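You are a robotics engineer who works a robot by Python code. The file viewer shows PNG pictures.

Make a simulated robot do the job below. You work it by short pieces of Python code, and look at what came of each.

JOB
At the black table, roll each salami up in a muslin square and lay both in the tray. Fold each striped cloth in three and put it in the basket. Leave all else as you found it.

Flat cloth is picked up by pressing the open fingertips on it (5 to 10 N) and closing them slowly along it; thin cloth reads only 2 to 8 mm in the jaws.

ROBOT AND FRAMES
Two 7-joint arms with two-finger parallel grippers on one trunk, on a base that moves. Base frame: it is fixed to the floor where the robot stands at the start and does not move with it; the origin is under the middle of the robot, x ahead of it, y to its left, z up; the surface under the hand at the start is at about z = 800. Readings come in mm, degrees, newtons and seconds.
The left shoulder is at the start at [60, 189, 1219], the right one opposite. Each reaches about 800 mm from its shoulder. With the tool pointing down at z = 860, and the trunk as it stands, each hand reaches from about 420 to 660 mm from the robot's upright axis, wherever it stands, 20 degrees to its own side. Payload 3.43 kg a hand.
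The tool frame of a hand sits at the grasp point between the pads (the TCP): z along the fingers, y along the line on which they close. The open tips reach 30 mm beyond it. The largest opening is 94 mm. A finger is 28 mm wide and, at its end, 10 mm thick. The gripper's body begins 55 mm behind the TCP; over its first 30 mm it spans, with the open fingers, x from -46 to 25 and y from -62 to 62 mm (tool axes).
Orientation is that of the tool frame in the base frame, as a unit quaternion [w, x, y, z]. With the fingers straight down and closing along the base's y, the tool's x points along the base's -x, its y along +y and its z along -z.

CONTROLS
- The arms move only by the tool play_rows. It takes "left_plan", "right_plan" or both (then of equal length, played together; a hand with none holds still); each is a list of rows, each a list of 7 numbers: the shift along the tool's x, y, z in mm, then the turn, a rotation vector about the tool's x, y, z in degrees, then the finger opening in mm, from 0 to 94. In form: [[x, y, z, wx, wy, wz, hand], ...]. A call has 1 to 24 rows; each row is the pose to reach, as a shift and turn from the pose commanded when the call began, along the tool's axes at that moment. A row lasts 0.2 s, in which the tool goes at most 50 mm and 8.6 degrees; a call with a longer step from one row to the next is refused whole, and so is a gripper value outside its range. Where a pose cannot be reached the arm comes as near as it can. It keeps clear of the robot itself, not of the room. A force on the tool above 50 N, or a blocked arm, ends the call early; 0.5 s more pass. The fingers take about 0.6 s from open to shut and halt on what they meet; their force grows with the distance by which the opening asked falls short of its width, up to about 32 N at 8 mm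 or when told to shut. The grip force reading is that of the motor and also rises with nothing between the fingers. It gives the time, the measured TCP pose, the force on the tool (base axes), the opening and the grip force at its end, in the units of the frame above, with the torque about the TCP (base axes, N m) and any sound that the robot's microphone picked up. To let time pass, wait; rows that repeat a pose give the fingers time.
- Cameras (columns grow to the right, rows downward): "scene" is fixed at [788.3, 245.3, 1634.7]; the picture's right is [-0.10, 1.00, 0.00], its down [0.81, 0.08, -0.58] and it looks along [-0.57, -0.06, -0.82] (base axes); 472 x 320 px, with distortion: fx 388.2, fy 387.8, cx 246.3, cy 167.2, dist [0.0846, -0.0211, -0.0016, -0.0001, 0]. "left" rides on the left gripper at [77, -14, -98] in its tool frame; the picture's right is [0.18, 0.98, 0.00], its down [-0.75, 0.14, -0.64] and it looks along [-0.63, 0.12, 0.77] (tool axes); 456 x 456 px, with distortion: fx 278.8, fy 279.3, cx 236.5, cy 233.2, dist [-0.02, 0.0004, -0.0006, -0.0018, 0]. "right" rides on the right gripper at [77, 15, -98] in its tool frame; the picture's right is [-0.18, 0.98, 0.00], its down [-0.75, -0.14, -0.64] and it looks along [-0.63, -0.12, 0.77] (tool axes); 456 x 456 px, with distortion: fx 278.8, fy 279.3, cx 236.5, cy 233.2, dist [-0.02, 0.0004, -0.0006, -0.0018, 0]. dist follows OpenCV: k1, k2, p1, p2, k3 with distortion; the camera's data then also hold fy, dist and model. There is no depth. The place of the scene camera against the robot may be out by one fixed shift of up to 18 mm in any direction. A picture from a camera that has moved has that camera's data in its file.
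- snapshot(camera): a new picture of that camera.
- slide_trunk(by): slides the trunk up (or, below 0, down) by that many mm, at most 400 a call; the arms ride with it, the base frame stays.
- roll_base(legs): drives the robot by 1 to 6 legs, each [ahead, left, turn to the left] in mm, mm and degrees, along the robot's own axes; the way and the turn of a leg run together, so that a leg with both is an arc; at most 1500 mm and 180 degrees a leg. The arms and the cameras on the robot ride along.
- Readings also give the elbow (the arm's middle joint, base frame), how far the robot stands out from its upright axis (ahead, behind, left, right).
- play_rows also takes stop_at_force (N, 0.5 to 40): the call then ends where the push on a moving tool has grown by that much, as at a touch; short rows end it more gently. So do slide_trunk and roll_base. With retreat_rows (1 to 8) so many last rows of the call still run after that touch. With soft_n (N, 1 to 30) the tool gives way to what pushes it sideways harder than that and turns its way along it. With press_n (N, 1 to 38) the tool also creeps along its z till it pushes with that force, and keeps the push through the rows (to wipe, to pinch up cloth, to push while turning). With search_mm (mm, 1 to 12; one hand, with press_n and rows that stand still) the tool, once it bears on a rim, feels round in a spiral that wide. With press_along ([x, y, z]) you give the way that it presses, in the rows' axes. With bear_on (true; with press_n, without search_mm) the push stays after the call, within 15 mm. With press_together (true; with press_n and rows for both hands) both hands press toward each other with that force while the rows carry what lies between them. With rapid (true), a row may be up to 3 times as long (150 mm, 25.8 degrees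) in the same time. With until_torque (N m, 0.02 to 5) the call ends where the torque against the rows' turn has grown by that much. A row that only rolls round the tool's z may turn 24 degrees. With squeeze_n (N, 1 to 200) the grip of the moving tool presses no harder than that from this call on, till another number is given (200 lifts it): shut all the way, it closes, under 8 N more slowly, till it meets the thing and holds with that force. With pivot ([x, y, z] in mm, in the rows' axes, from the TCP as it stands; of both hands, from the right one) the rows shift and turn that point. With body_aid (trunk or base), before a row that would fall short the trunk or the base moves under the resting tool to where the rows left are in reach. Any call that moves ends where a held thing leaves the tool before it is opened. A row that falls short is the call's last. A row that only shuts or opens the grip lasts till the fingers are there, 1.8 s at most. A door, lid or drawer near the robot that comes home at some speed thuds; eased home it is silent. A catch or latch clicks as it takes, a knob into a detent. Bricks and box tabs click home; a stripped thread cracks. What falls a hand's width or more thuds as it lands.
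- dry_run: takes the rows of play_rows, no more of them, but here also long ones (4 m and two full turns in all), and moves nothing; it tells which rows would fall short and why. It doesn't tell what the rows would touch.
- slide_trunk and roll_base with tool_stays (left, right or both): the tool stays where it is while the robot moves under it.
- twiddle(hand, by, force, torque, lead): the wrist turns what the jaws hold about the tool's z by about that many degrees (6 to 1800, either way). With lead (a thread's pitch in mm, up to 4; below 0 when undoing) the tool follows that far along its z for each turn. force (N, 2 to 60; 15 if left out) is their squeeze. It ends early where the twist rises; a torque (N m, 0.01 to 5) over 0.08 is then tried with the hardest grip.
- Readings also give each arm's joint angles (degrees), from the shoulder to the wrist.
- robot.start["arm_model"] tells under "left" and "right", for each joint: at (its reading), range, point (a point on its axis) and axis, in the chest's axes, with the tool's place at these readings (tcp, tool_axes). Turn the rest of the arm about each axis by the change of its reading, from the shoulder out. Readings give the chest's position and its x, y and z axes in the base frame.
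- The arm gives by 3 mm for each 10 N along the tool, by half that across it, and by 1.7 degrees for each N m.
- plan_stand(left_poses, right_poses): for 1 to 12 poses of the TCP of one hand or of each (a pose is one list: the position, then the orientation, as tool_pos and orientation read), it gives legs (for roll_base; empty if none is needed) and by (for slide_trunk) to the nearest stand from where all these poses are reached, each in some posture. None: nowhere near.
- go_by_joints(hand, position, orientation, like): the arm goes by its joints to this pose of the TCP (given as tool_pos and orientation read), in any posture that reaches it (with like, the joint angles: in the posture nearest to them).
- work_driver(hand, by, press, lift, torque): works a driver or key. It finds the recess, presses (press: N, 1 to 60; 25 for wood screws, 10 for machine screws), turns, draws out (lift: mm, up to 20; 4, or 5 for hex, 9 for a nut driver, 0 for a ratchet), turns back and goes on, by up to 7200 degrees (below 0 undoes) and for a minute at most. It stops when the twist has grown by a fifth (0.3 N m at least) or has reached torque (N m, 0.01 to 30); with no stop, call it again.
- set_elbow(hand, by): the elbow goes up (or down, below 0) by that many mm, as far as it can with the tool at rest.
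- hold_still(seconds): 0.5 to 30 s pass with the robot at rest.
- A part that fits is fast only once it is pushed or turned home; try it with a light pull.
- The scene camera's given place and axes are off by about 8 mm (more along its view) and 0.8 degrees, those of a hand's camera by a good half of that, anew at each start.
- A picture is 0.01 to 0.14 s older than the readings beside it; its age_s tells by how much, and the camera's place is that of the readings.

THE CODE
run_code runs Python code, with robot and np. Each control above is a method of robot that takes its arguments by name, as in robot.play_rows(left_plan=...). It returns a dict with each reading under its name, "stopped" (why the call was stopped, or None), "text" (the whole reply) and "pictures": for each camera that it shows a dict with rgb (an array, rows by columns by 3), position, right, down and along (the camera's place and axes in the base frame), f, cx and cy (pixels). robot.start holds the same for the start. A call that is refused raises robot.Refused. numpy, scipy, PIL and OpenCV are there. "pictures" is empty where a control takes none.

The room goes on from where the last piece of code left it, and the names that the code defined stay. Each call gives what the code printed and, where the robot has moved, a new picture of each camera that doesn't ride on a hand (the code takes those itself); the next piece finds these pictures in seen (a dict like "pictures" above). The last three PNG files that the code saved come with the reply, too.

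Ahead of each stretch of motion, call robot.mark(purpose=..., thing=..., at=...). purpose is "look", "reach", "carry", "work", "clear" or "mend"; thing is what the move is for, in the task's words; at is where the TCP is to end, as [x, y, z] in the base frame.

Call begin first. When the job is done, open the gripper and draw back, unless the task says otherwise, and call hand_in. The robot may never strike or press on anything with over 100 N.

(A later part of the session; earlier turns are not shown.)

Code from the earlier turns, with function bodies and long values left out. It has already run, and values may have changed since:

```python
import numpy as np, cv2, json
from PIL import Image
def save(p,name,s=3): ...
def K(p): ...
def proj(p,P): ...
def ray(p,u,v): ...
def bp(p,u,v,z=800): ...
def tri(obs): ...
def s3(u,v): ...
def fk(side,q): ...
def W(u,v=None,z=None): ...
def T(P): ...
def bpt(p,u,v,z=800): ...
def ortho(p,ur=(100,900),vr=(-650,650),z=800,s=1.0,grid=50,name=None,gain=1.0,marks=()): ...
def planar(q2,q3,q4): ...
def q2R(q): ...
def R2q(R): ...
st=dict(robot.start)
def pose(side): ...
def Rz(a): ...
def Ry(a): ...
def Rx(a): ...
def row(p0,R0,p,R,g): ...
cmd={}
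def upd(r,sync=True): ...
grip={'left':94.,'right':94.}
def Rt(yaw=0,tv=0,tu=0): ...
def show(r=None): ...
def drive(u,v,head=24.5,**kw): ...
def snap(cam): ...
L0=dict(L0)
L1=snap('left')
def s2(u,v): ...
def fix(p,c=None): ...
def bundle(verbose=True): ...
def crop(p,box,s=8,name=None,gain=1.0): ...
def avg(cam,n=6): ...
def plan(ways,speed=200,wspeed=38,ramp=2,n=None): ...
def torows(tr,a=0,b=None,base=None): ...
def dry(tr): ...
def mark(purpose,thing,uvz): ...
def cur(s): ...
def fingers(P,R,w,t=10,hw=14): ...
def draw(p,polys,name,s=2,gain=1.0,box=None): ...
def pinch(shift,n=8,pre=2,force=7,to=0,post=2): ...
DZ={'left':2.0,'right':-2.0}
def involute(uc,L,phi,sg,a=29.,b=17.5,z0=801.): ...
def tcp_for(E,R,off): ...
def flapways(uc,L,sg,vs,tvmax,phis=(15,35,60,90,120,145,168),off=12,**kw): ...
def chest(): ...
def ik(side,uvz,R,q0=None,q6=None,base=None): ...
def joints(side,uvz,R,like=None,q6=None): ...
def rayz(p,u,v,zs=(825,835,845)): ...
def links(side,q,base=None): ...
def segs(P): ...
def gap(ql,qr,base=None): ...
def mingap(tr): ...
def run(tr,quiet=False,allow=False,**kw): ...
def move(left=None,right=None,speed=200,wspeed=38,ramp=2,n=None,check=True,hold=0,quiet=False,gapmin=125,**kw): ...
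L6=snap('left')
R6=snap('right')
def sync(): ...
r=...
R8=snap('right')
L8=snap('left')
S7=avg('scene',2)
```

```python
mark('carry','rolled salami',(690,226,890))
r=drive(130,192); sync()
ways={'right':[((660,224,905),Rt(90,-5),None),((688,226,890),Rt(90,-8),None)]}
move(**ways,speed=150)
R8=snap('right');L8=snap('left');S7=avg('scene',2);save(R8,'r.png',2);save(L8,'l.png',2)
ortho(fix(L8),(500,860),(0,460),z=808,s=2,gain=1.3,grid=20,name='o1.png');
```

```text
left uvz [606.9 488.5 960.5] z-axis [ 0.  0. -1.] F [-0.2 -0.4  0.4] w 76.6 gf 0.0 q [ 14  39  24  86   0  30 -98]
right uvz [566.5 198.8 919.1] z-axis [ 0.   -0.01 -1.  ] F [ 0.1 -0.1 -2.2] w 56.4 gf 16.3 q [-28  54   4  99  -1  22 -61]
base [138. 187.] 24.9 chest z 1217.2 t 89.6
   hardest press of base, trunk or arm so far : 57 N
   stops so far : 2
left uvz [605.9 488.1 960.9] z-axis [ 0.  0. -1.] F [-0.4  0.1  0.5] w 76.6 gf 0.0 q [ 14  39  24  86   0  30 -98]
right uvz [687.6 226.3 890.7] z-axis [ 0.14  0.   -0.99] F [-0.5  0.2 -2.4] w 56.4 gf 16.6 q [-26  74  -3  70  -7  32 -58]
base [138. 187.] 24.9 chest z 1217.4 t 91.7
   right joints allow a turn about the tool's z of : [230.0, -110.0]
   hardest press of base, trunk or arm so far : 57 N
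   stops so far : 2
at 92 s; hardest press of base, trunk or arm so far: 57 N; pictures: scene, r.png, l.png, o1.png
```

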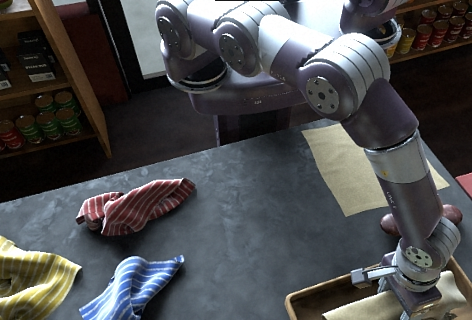

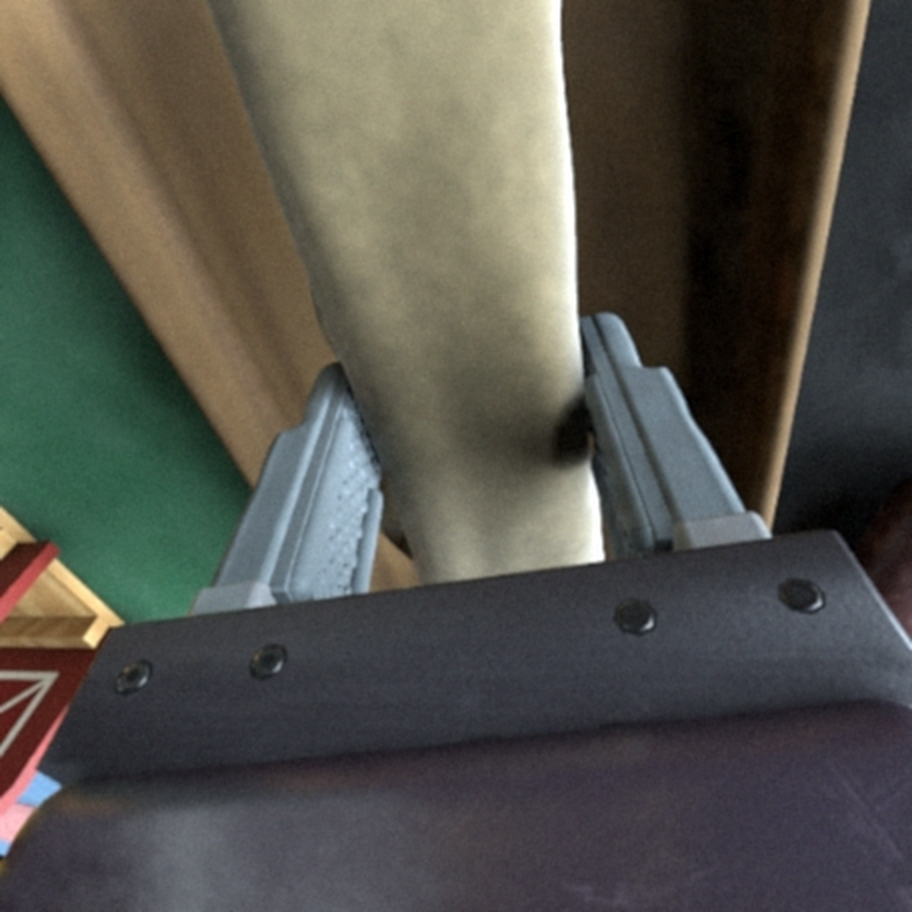

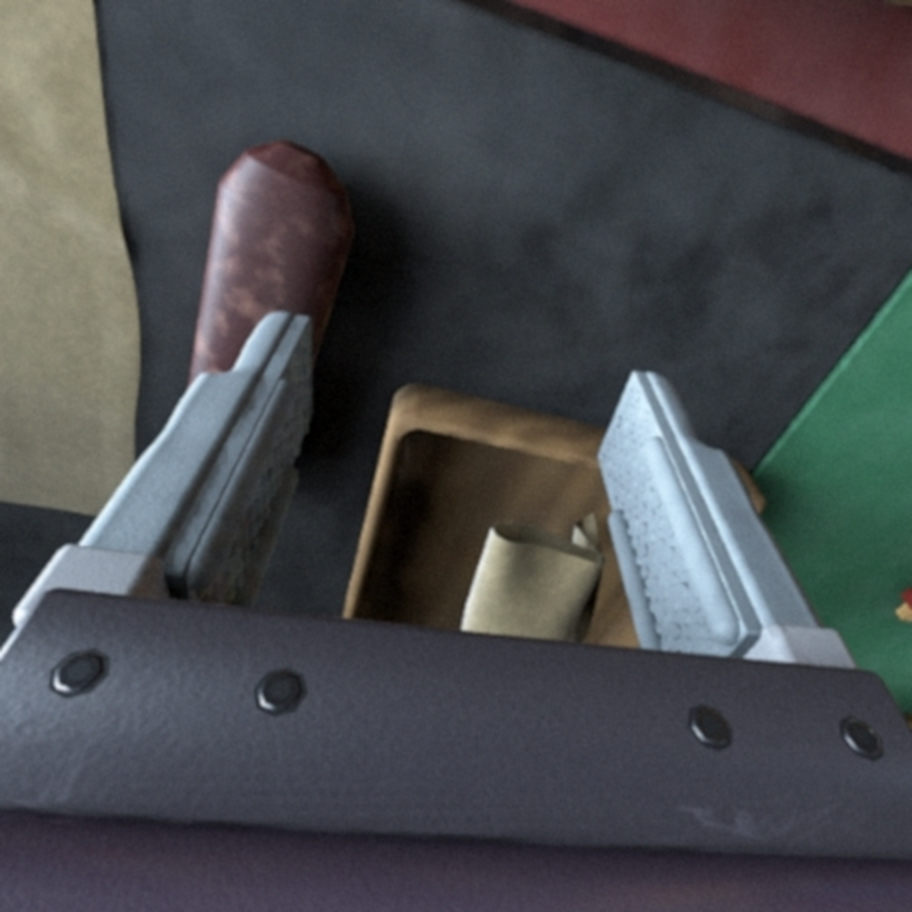

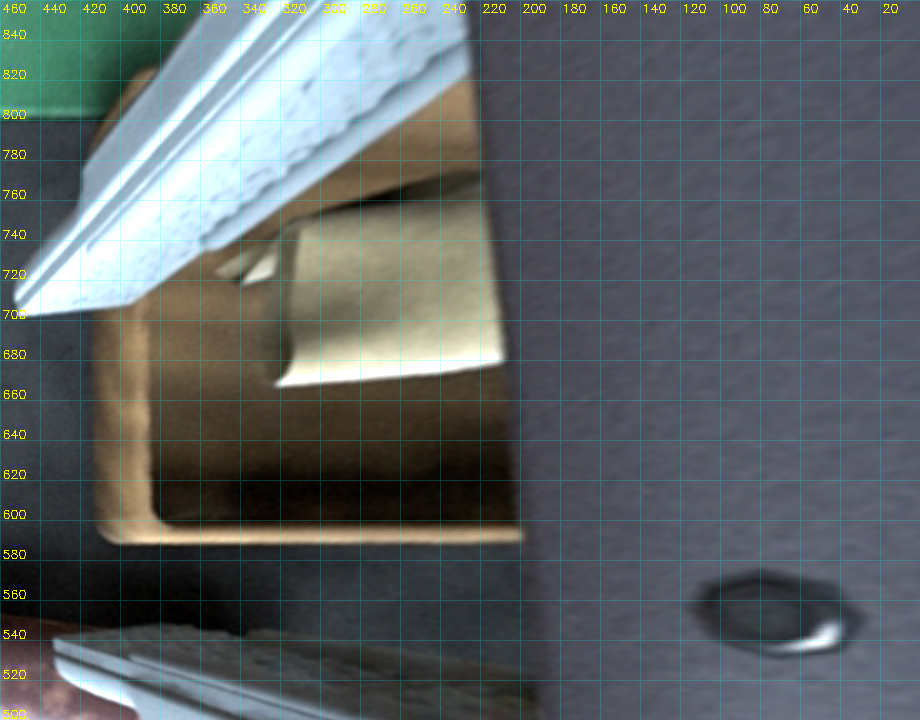

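```python
mark('carry','rolled salami',(729,223,843))
move(right=[((684,223,868),Rt(89,-8),None),((700,223,856),None,None),((724,223,850),Rt(89,-9),None)],speed=70,quiet=True)
r=move(right=[((729,223,846),None,None),((730,223,835),None,None)],speed=25,ramp=0,stop_at_force=2.5)
R8=snap('right');L8=snap('left');save(R8,'r.png',2);save(L8,'l.png',2)
```

```text
STOPPED: stopped in row 4 (right hand): the force on the tool changed by as much as was asked; the commanded pose now lies on the row's line, as far along as the tool got
left uvz [606.2 488.2 960.7] z-axis [ 0.  0. -1.] F [-0.2 -0.1  0.4] w 76.6 gf 0.1 q [ 14  39  24  86   0  30 -98]
right uvz [729.4 222.3 843.4] z-axis [ 0.15 -0.   -0.99] F [-0.6  0.1 -1.2] w 56.4 gf 16.3 q [-23  90  -7  48  -5  41 -61]
base [138. 187.] 24.9 chest z 1217.3 t 95.3
   right joints allow a turn about the tool's z of : [230.0, -110.0]
   hardest press of base, trunk or arm so far : 57 N
   stops so far : 2
   stopped in row 4 (right hand) : the force on the tool changed by as much as was asked; the commanded pose now lies on the row's line, as far along as the tool got
at 95 s; hardest press of base, trunk or arm so far: 57 N; pictures: scene, r.png, l.png
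```

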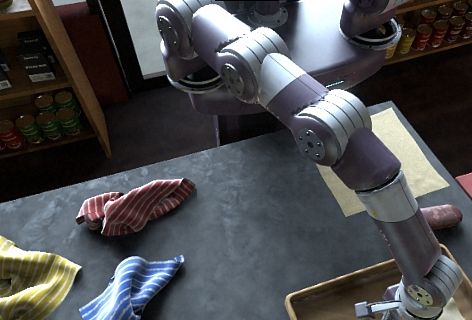

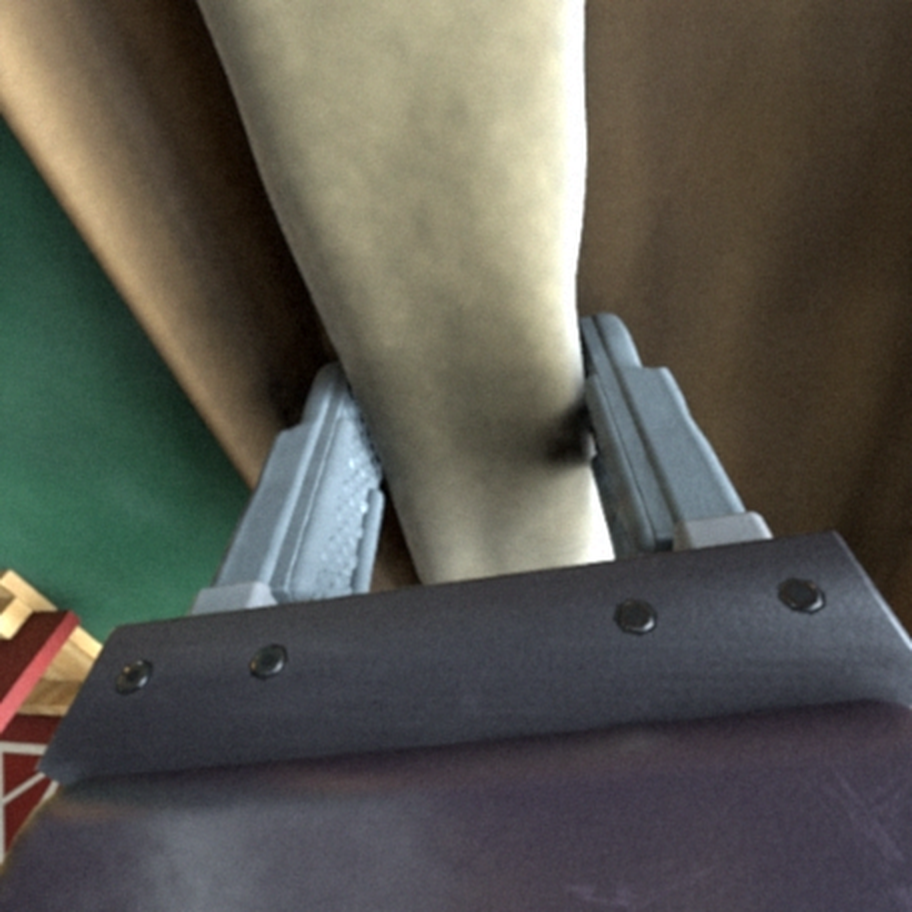

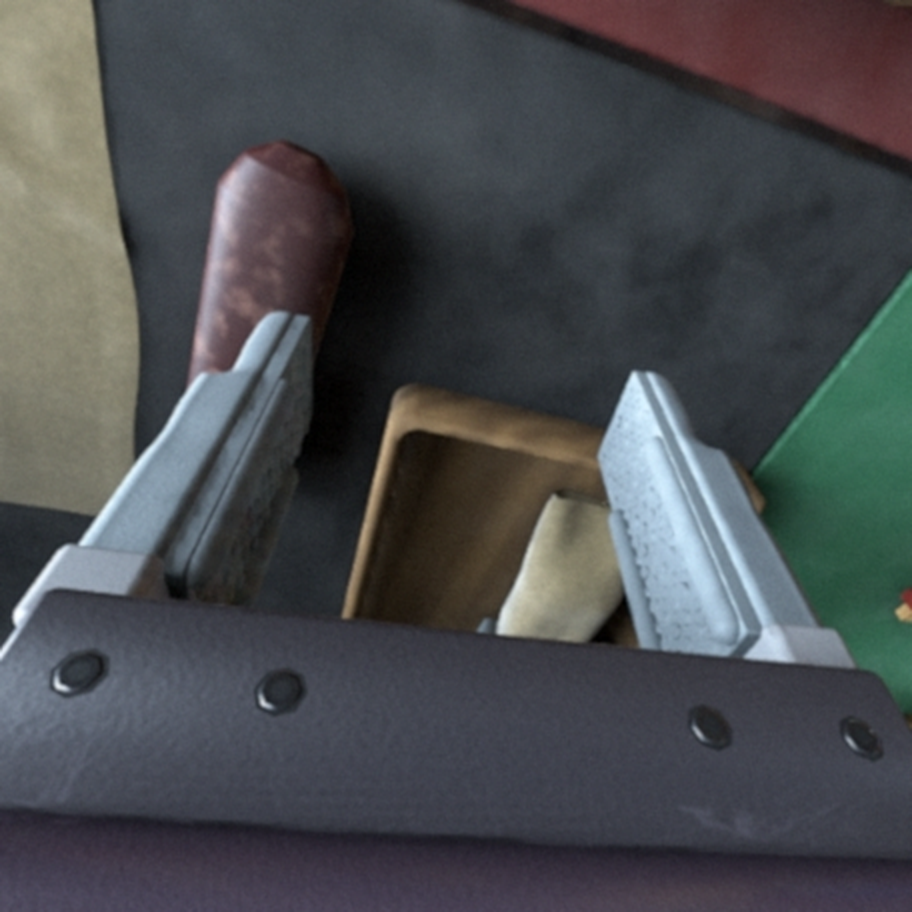

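```python
mark('clear','rolled salami',(690,200,935))
move(right=[(None,None,69)],n=1,check=False,quiet=True)
move(right=[((723,222,880),None,69),((692,200,935),Rt(84,-6),78)],left=[((590,475,960),None,None),((560,450,960),Rt(-88),40)],speed=150)
R8=snap('right');L8=snap('left');save(R8,'r.png',2);save(L8,'l.png',2)
ortho(fix(R8),(560,840),(30,440),z=820,s=2.5,gain=1.3,grid=20,name='o1.png');
```

```text
left uvz [559.  449.7 960.4] z-axis [ 0.  0. -1.] F [0.2 0.  0.4] w 40.0 gf 0.0 q [ 10  30  29  98   0  22 -99]
right uvz [690.4 200.5 935.3] z-axis [ 0.12  0.   -0.99] F [-0.1  0.1  0. ] w 78.4 gf 0.2 q [-22  66  -2  74  -4  36 -58]
base [138. 187.] 24.9 chest z 1217.4 t 98.2
   left joints allow a turn about the tool's z of : [70.0, -270.0]
   right joints allow a turn about the tool's z of : [230.0, -110.0]
   hardest press of base, trunk or arm so far : 57 N
   stops so far : 2
at 98 s; hardest press of base, trunk or arm so far: 57 N; pictures: scene, r.png, l.png, o1.png
```

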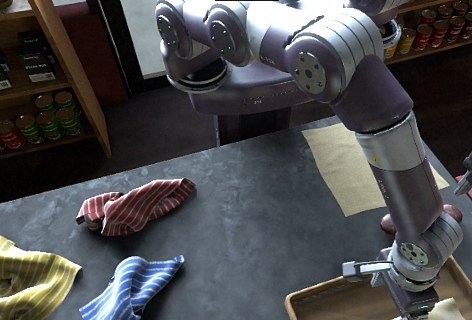

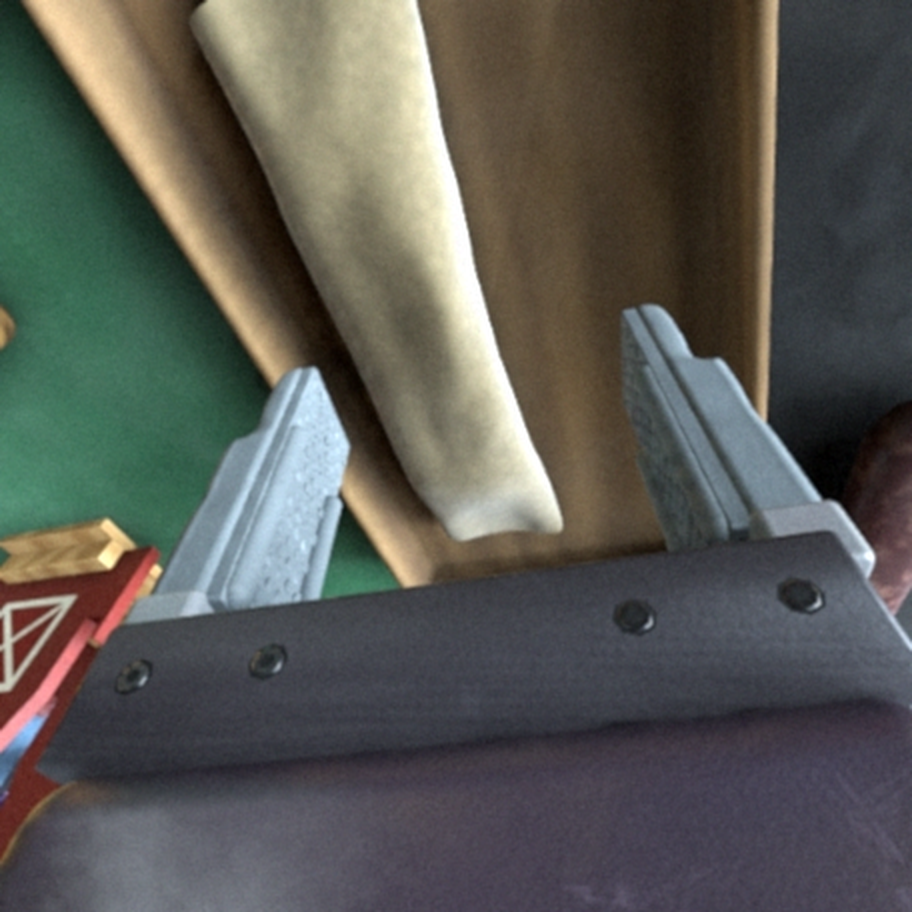

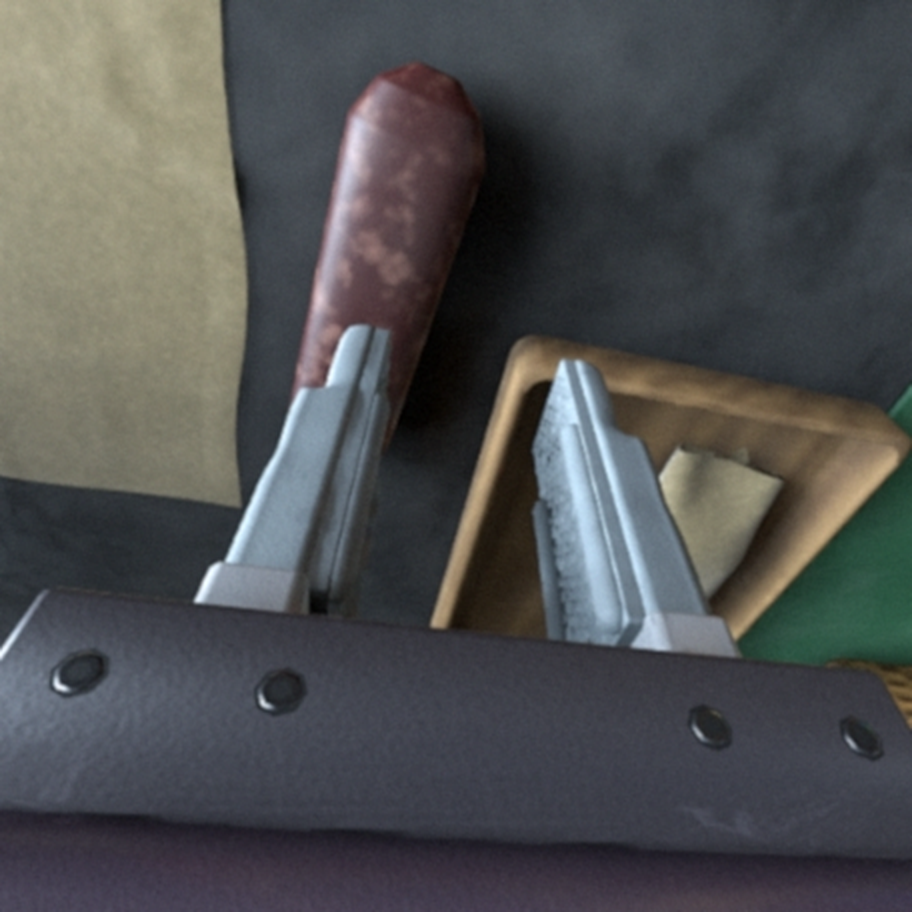

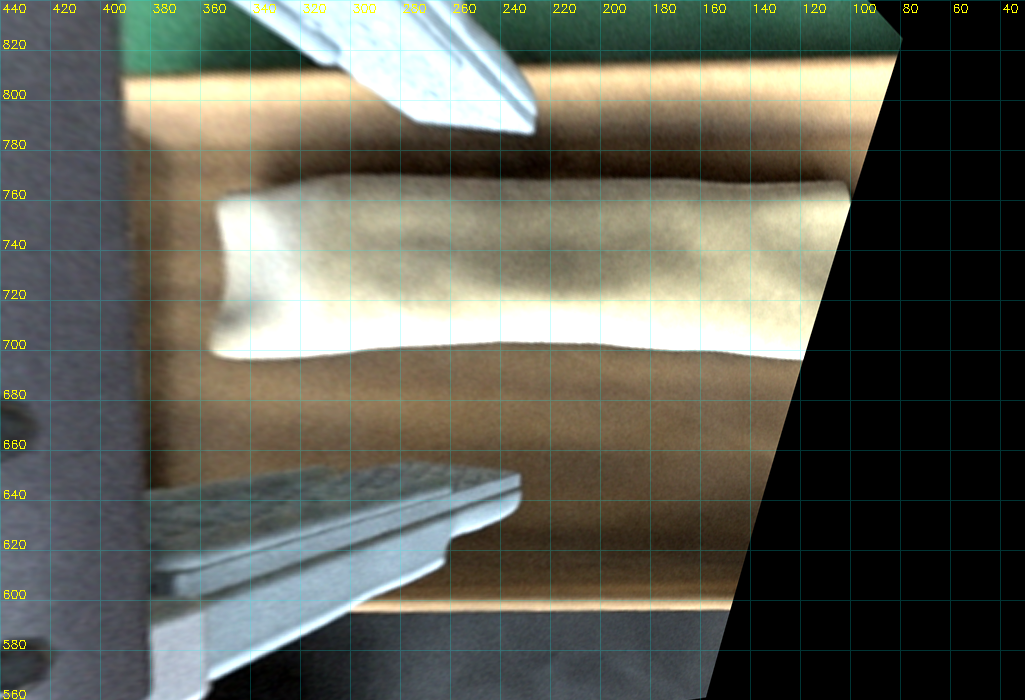

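```python
def drive_path(ptsuv,head=24.3,**kw):
    x,y,h=st['robot x, y, heading']; legs=[]; P=np.array([x,y,0.])
    for i,(u,v) in enumerate(ptsuv):
        Q=W(u,v,0); d=Rz(-h)@(Q-P); th=np.radians(head-h)
        if abs(th)>1e-3:
            M=np.array([[np.sin(th),-(1-np.cos(th))],[1-np.cos(th),np.sin(th)]])/th; d=np.linalg.solve(M,d[:2])
        legs.append([float(d[0]),float(d[1]),float(head-h)]); h=head; P=Q
    r=upd(robot.roll_base(legs=legs,**kw)); show(r); return r
mark('reach','second salami',(495,412,935))
r=drive_path([(-50,215),(-60,398)]); 
R8=snap('right');L8=snap('left');S8=avg('scene',2);save(R8,'r.png',2)
a=[ortho(fix(R8),(440,640),(280,580),z=816,s=3,gain=1.3,grid=20),ortho(fix(S8),(440,640),(280,580),z=818,s=3,gain=1.3,grid=20)]
Image.fromarray(np.vstack(a)).save('o1.png')
```

```text
left uvz [366.4 656.7 960. ] z-axis [ 0. -0. -1.] F [-0.3  0.1  0.8] w 40.0 gf 0.0 q [ 10  31  29  98   0  22 -99]
right uvz [494.4 405.3 934.8] z-axis [ 0.11  0.   -0.99] F [-0.3  0.1  0. ] w 78.4 gf 0.1 q [-22  66  -2  74  -4  36 -58]
base [-64. 401.] 23.9 chest z 1217.4 t 101.3
   hardest press of base, trunk or arm so far : 57 N
   stops so far : 2
at 101 s; hardest press of base, trunk or arm so far: 57 N; pictures: scene, r.png, o1.png
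```

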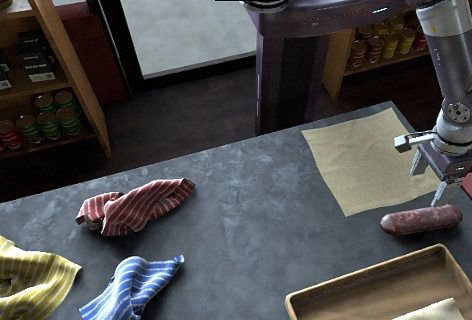

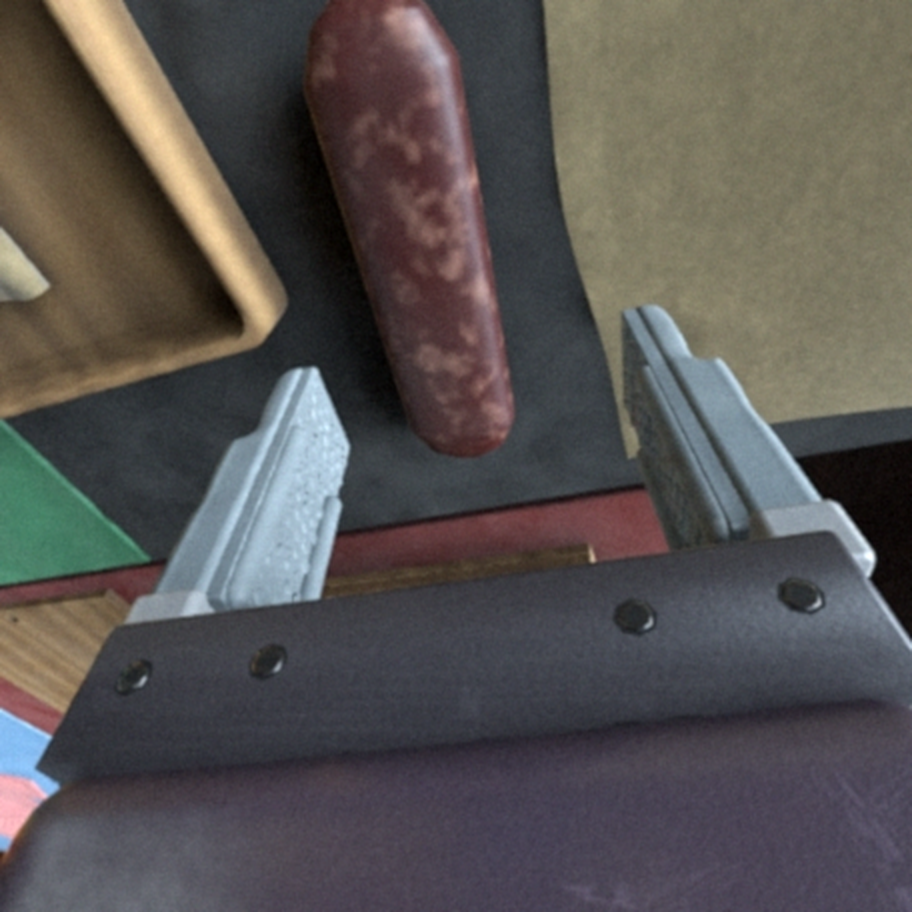

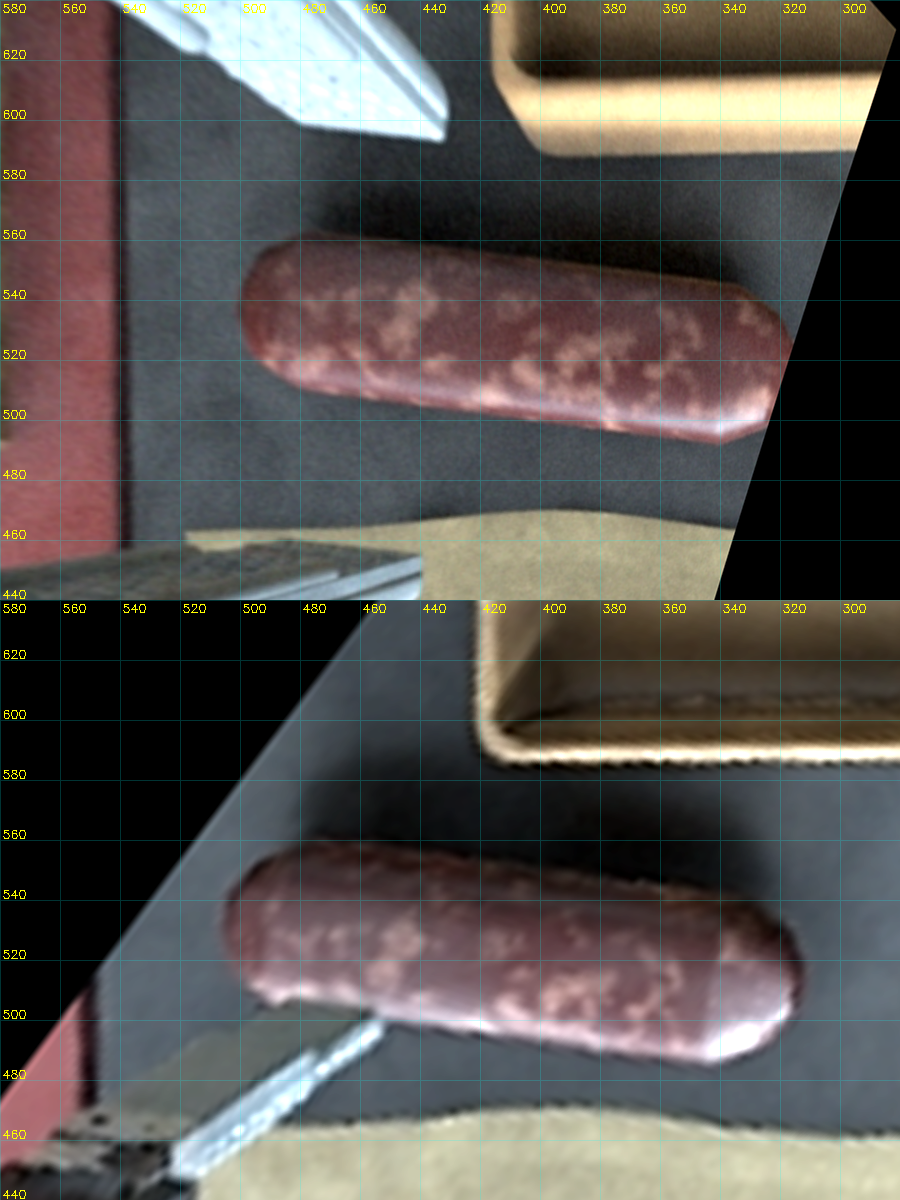

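```python
mark('reach','second salami',(526,410,837))
move(right=[((521,410,885),Rt(82.7,-5),78),((523,410,868),None,78)],speed=150,quiet=True)
r=move(right=[((526,410,837),None,78)],speed=60,ramp=0,stop_at_force=4)
if not r['stopped']:
    r=move(right=[(None,None,0)],n=1,hold=1,squeeze_n=15,check=False)
R8=snap('right');S8=avg('scene',2);save(R8,'r.png',2)
ortho(fix(S8),(120,600),(220,600),z=803,s=2,gain=1.0,grid=20,name='o1.png');
```

```text
left uvz [366.3 655.3 960.6] z-axis [ 0. -0. -1.] F [-0.1  0.   0.8] w 40.0 gf 0.0 q [ 10  30  29  98   0  22 -99]
right uvz [525.7 408.6 836.9] z-axis [ 0.09 -0.   -1.  ] F [-0.1  0.1  0.3] w 78.4 gf 0.2 q [-21  90  -5  47  -3  43 -59]
base [-64. 400.] 23.9 chest z 1217.5 t 104.6
   right joints allow a turn about the tool's z of : [230.0, -110.0]
   hardest press of base, trunk or arm so far : 57 N
   stops so far : 2
left uvz [366.3 655.3 960.6] z-axis [ 0. -0. -1.] F [ 0.  -0.2  0.4] w 40.0 gf 0.1 q [ 10  30  29  98   0  22 -99]
right uvz [526.2 408.6 837.1] z-axis [ 0.09  0.   -1.  ] F [-0.4 -0.4  0. ] w 54.2 gf 15.5 q [-21  90  -6  46  -3  44 -60]
base [-64. 400.] 23.9 chest z 1217.5 t 106.7
   left_mean force : [-0.08, -0.07, 0.34]
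   right_mean force : [-0.34, -0.16, 0.4]
   right joints allow a turn about the tool's z of : [230.0, -110.0]
   hardest press of base, trunk or arm so far : 57 N
   stops so far : 2
at 107 s; hardest press of base, trunk or arm so far: 57 N; pictures: scene, r.png, o1.png
```

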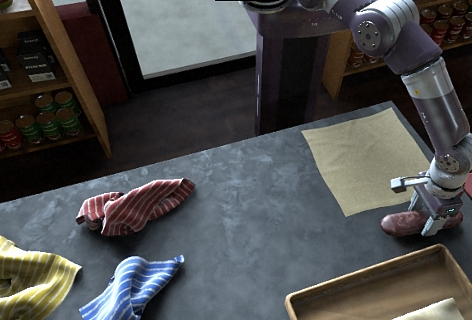

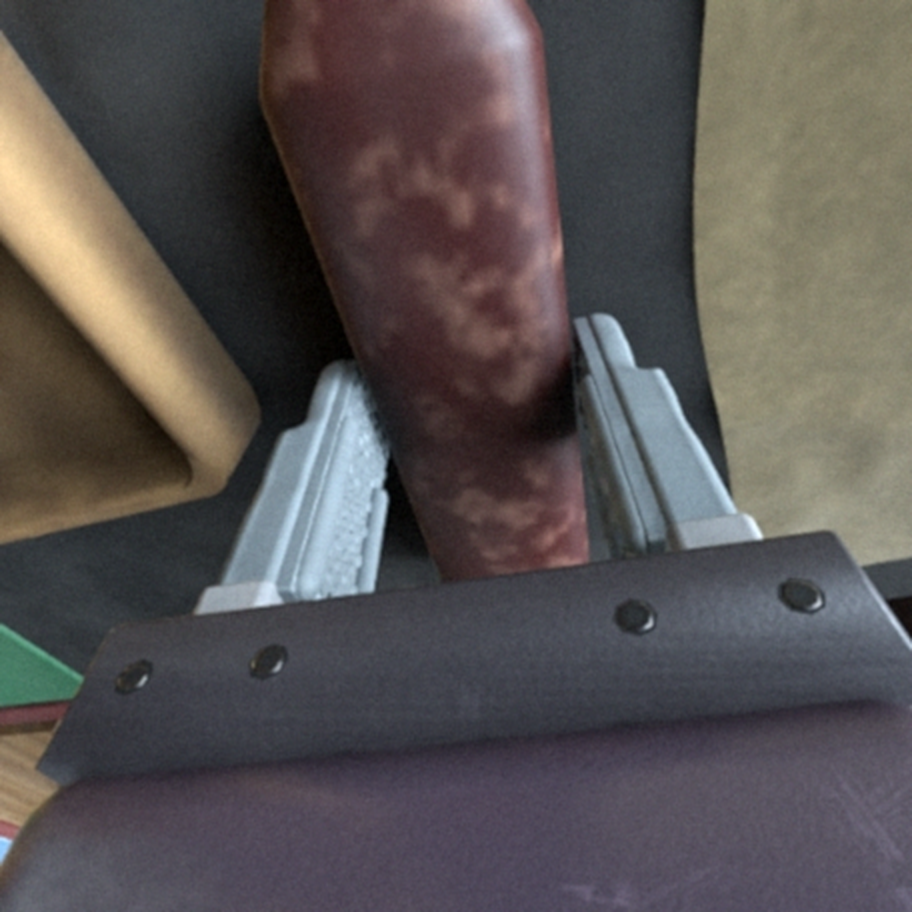

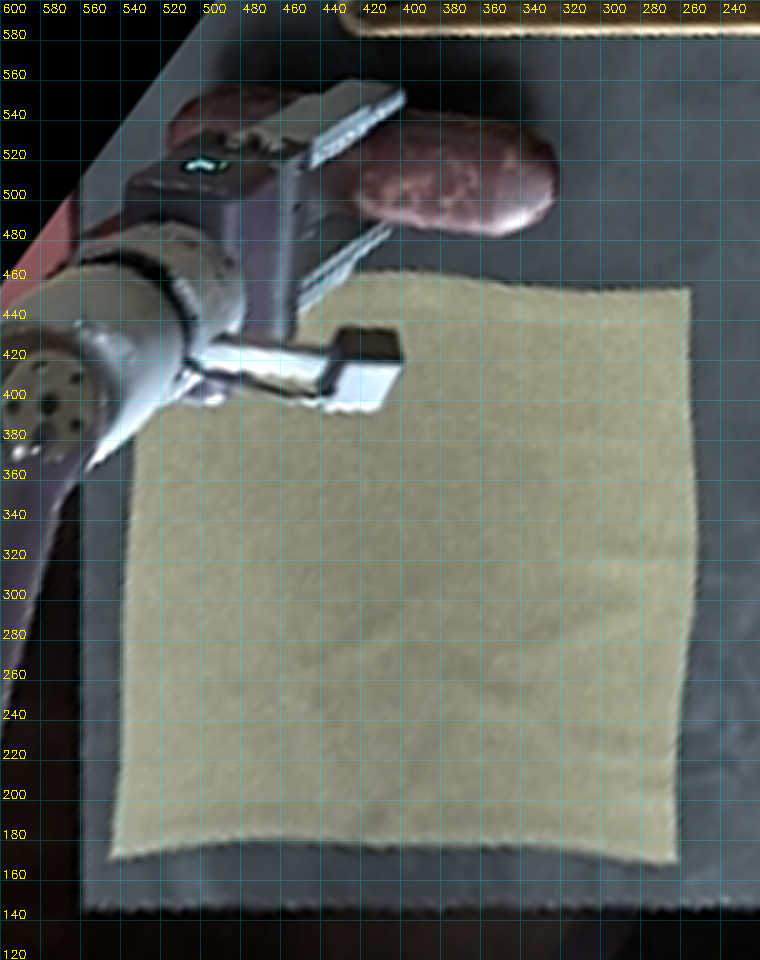

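```python
mark('carry','second salami',(346,395,839))
move(right=[((520,409,866),None,None),((440,402,882),Rt(87,-3),None),((352,395,864),Rt(90,0),None),((346,395,846),None,None)],speed=200,quiet=True)
r=move(right=[((346,395,835),None,None)],speed=25,ramp=0,stop_at_force=2.5)
mark('clear','second salami',(350,393,880))
move(right=[(None,None,72)],n=1,check=False,quiet=True)
mark('reach','second muslin square',(442,322,866))
move(right=[((347,394,874),None,72),((385,365,888),None,50),((442,322,866),Rt(90),28)],
     left=[((372,630,955),None,40),((400,560,925),Rt(-90),34),((442,468,870),Rt(-90),28)],speed=200)
L9=snap('left');R9=snap('right')
a=[ortho(fix(L9),(380,510),(230,560),z=802.5,s=3.5,gain=1.3,grid=10),ortho(fix(R9),(380,510),(230,560),z=798.5,s=3.5,gain=1.3,grid=10)]
Image.fromarray(np.vstack(a)).save('o1.png')
```

```text
STOPPED: stopped in row 3 (right hand): the force on the tool changed by as much as was asked; the commanded pose now lies on the row's line, as far along as the tool got
left uvz [366.5 655.4 960.5] z-axis [ 0.  0. -1.] F [0.3 0.3 0.1] w 40.0 gf 0.0 q [ 10  31  29  98   0  22 -99]
right uvz [345.6 394.5 840.3] z-axis [ 0.  0. -1.] F [-0.1  0.1 -2.1] w 54.2 gf 15.5 q [-28  60  15  93  -1  12 -61]
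base [-64. 400.] 23.9 chest z 1217.4 t 109.9
   right joints allow a turn about the tool's z of : [230.0, -110.0]
   hardest press of base, trunk or arm so far : 57 N
   stops so far : 2
   stopped in row 3 (right hand) : the force on the tool changed by as much as was asked; the commanded pose now lies on the row's line, as far along as the tool got
left uvz [442.  467.1 870. ] z-axis [ 0.  0. -1.] F [-0.1  0.3  0.3] w 27.6 gf 0.0 q [-15  57  23  71  -1  29 -74]
right uvz [442.7 322.1 865.8] z-axis [ 0.  0. -1.] F [ 0.2  0.1 -0.1] w 28.2 gf 0.0 q [-14  64   9  80   0  26 -76]
base [-64. 400.] 23.9 chest z 1217.4 t 113.3
   left joints allow a turn about the tool's z of : [90.0, -240.0]
   right joints allow a turn about the tool's z of : [250.0, -90.0]
   hardest press of base, trunk or arm so far : 57 N
   stops so far : 2
at 113 s; hardest press of base, trunk or arm so far: 57 N; pictures: scene, o1.png
```

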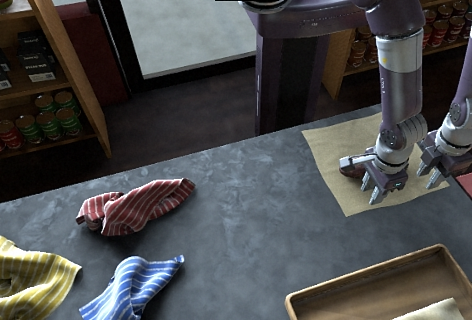

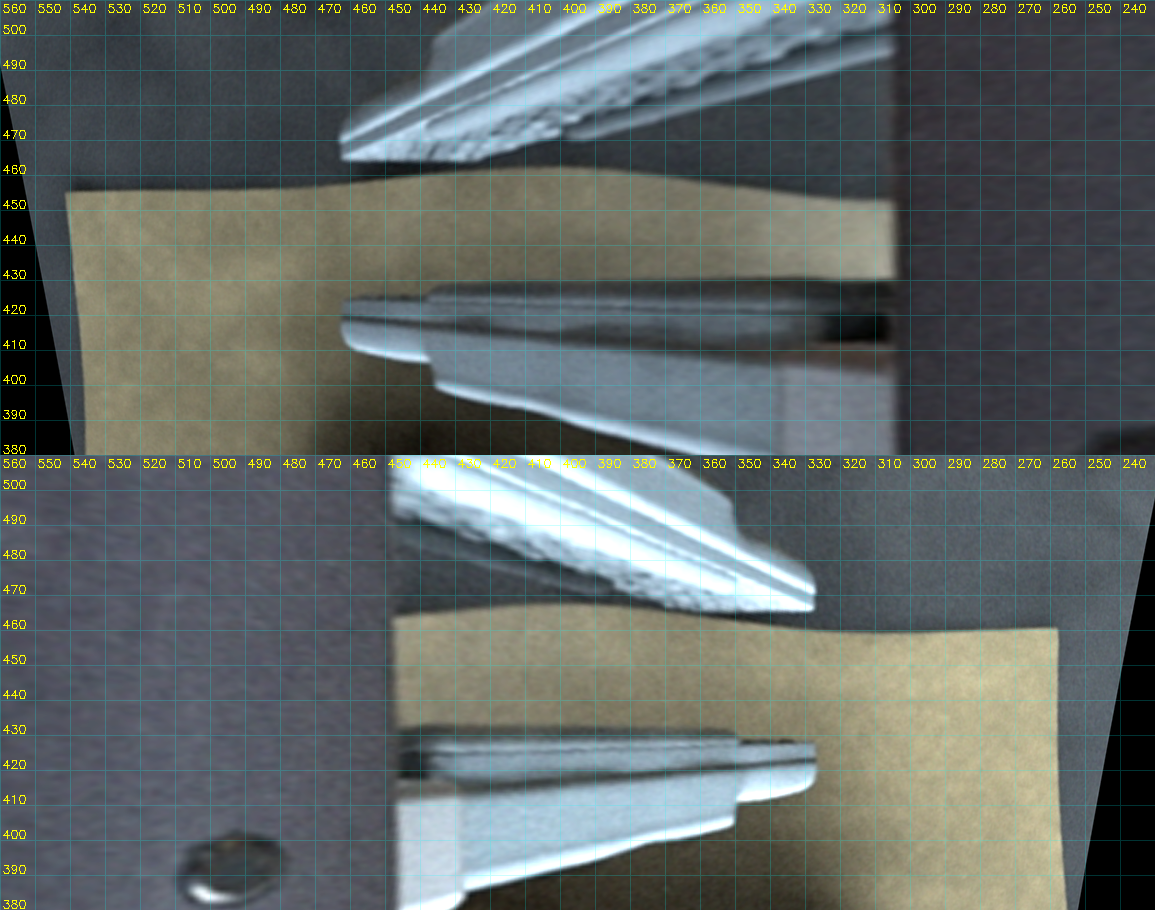

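```python
def pinch(shift,n=7,pre=4,force=7,to=0,post=2,lag=1):
    tr={}
    for s,d in shift.items():
        p,R=cmd[s]; g0=grip[s]; d=W(np.array(d,float))
        tr[s]=[(p,R,g0)]*pre+[(p+d*np.clip((i+1-lag)/n,0,1),R,g0+(to-g0)*min(1,(i+1)/n)) for i in range(n+post)]
    r=run(tr,press_n=force,squeeze_n=200)
    for s in shift:   # commanded pose lies deeper by the arm's give
        p,R=pose(s); cmd[s]=(p+R[:,2]*force*0.3,R)
    return r
move(left=[((440,468,835),None,24)],right=[((443,322,831),None,24)],speed=100,quiet=True)
r=pinch({'left':(-9,0,0),'right':(-9,0,0)},n=6)
L6=snap('left');R6=snap('right');save(L6,'l.png',2);save(R6,'r.png',2)
```

```text
left uvz [432.6 466.7 832.1] z-axis [ 0.01 -0.   -1.  ] F [1.5 0.4 6.3] w 1.9 gf 13.3 q [-16  62  24  69   0  25 -74]
right uvz [436.7 322.6 828.4] z-axis [ 0.  0. -1.] F [1.3 0.2 5.7] w 1.9 gf 17.1 q [-14  70  10  77   0  24 -76]
base [-64. 401.] 23.9 chest z 1217.3 t 117.3
   left joints allow a turn about the tool's z of : [90.0, -240.0]
   right joints allow a turn about the tool's z of : [250.0, -90.0]
   hardest press of base, trunk or arm so far : 57 N
   stops so far : 2
at 117 s; hardest press of base, trunk or arm so far: 57 N; pictures: scene, l.png, r.png
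```

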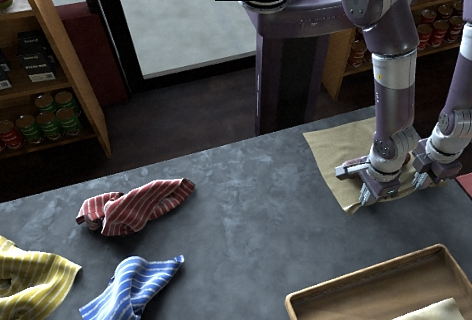

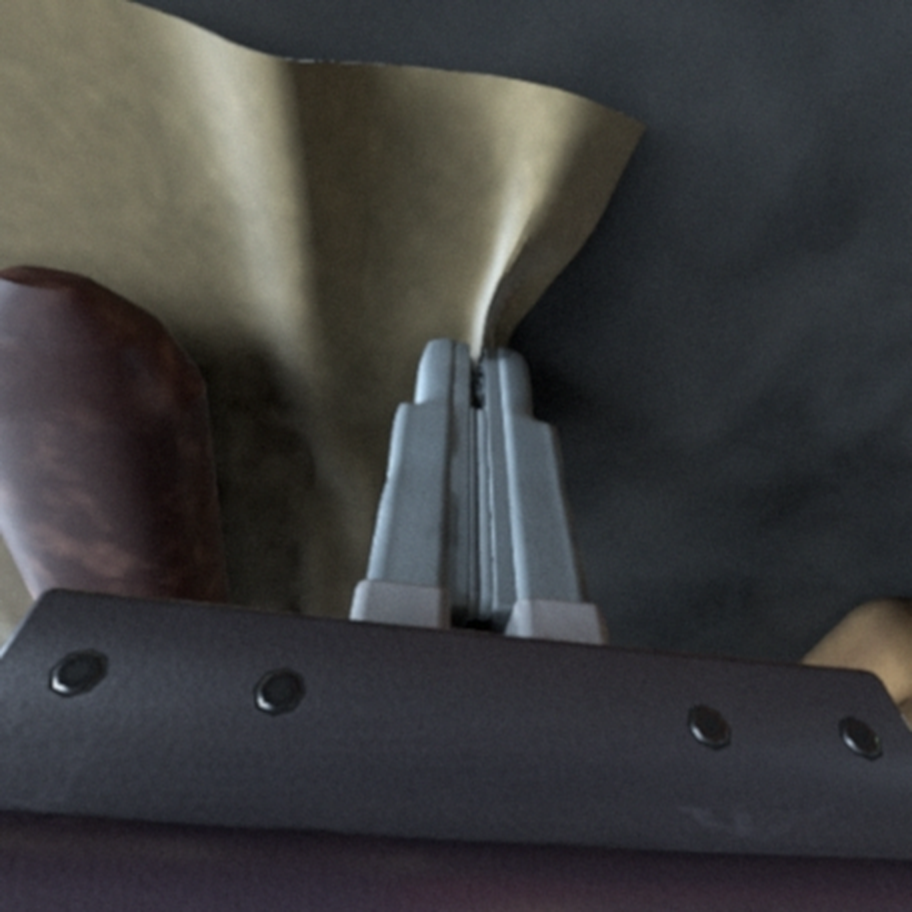

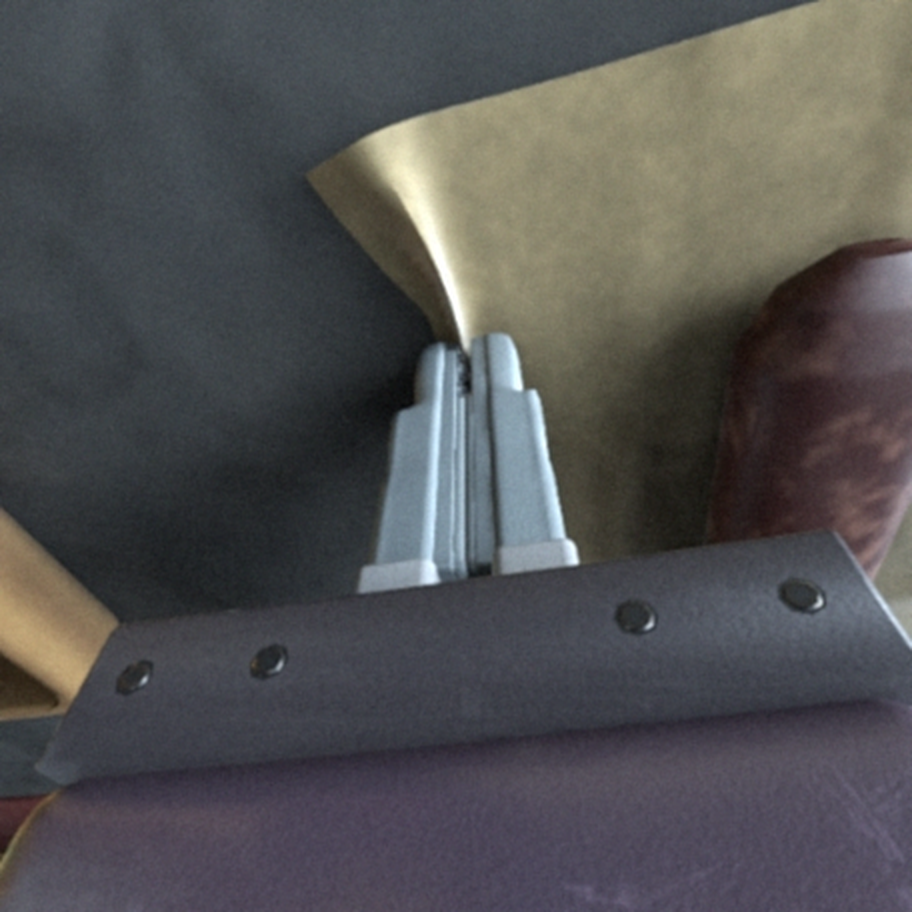

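```python
DU={'left':-2.5,'right':2.5}
ways={}
for s,v in(('left',467.),('right',322.)):
    w=[]
    for phi in(12,35,60,90,120,145,170):
        u,z=involute(343,90,phi,1,a=28.5,b=17,z0=800.5)
        w.append(((u+DU[s],v,max(z,837 if phi>100 else 0)+30+DZ[s]),None,None))
    ways[s]=w
for w in ways['left']: print(np.round(w[0]))
mark('work','second muslin square',ways['right'][-1][0])
r=move(**ways,speed=85)
L7=snap('left');R7=snap('right');S7=avg('scene',2);save(L7,'l.png',2);save(R7,'r.png',2);crop(S7,(290,80,472,250),5,'a.png',1.1)
```

```text
[429. 467. 850.]
[417. 467. 877.]
[397. 467. 895.]
[369. 467. 903.]
[344. 467. 896.]
[329. 467. 884.]
[323. 467. 870.]
left uvz [322.  467.6 869.6] z-axis [ 0. -0. -1.] F [ 0.2 -0.4  0.7] w 1.9 gf 14.2 q [-20  41  37  93  -1   8 -69]
right uvz [326.4 322.8 865.6] z-axis [-0.01  0.   -1.  ] F [ 0.1  0.9 -0.1] w 1.9 gf 17.3 q [-19  50  21 102   1   6 -72]
base [-64. 400.] 23.9 chest z 1217.3 t 120.1
   left joints allow a turn about the tool's z of : [100.0, -240.0]
   right joints allow a turn about the tool's z of : [240.0, -100.0]
   hardest press of base, trunk or arm so far : 57 N
   stops so far : 2
at 120 s; hardest press of base, trunk or arm so far: 57 N; pictures: scene, l.png, r.png, a.png
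```

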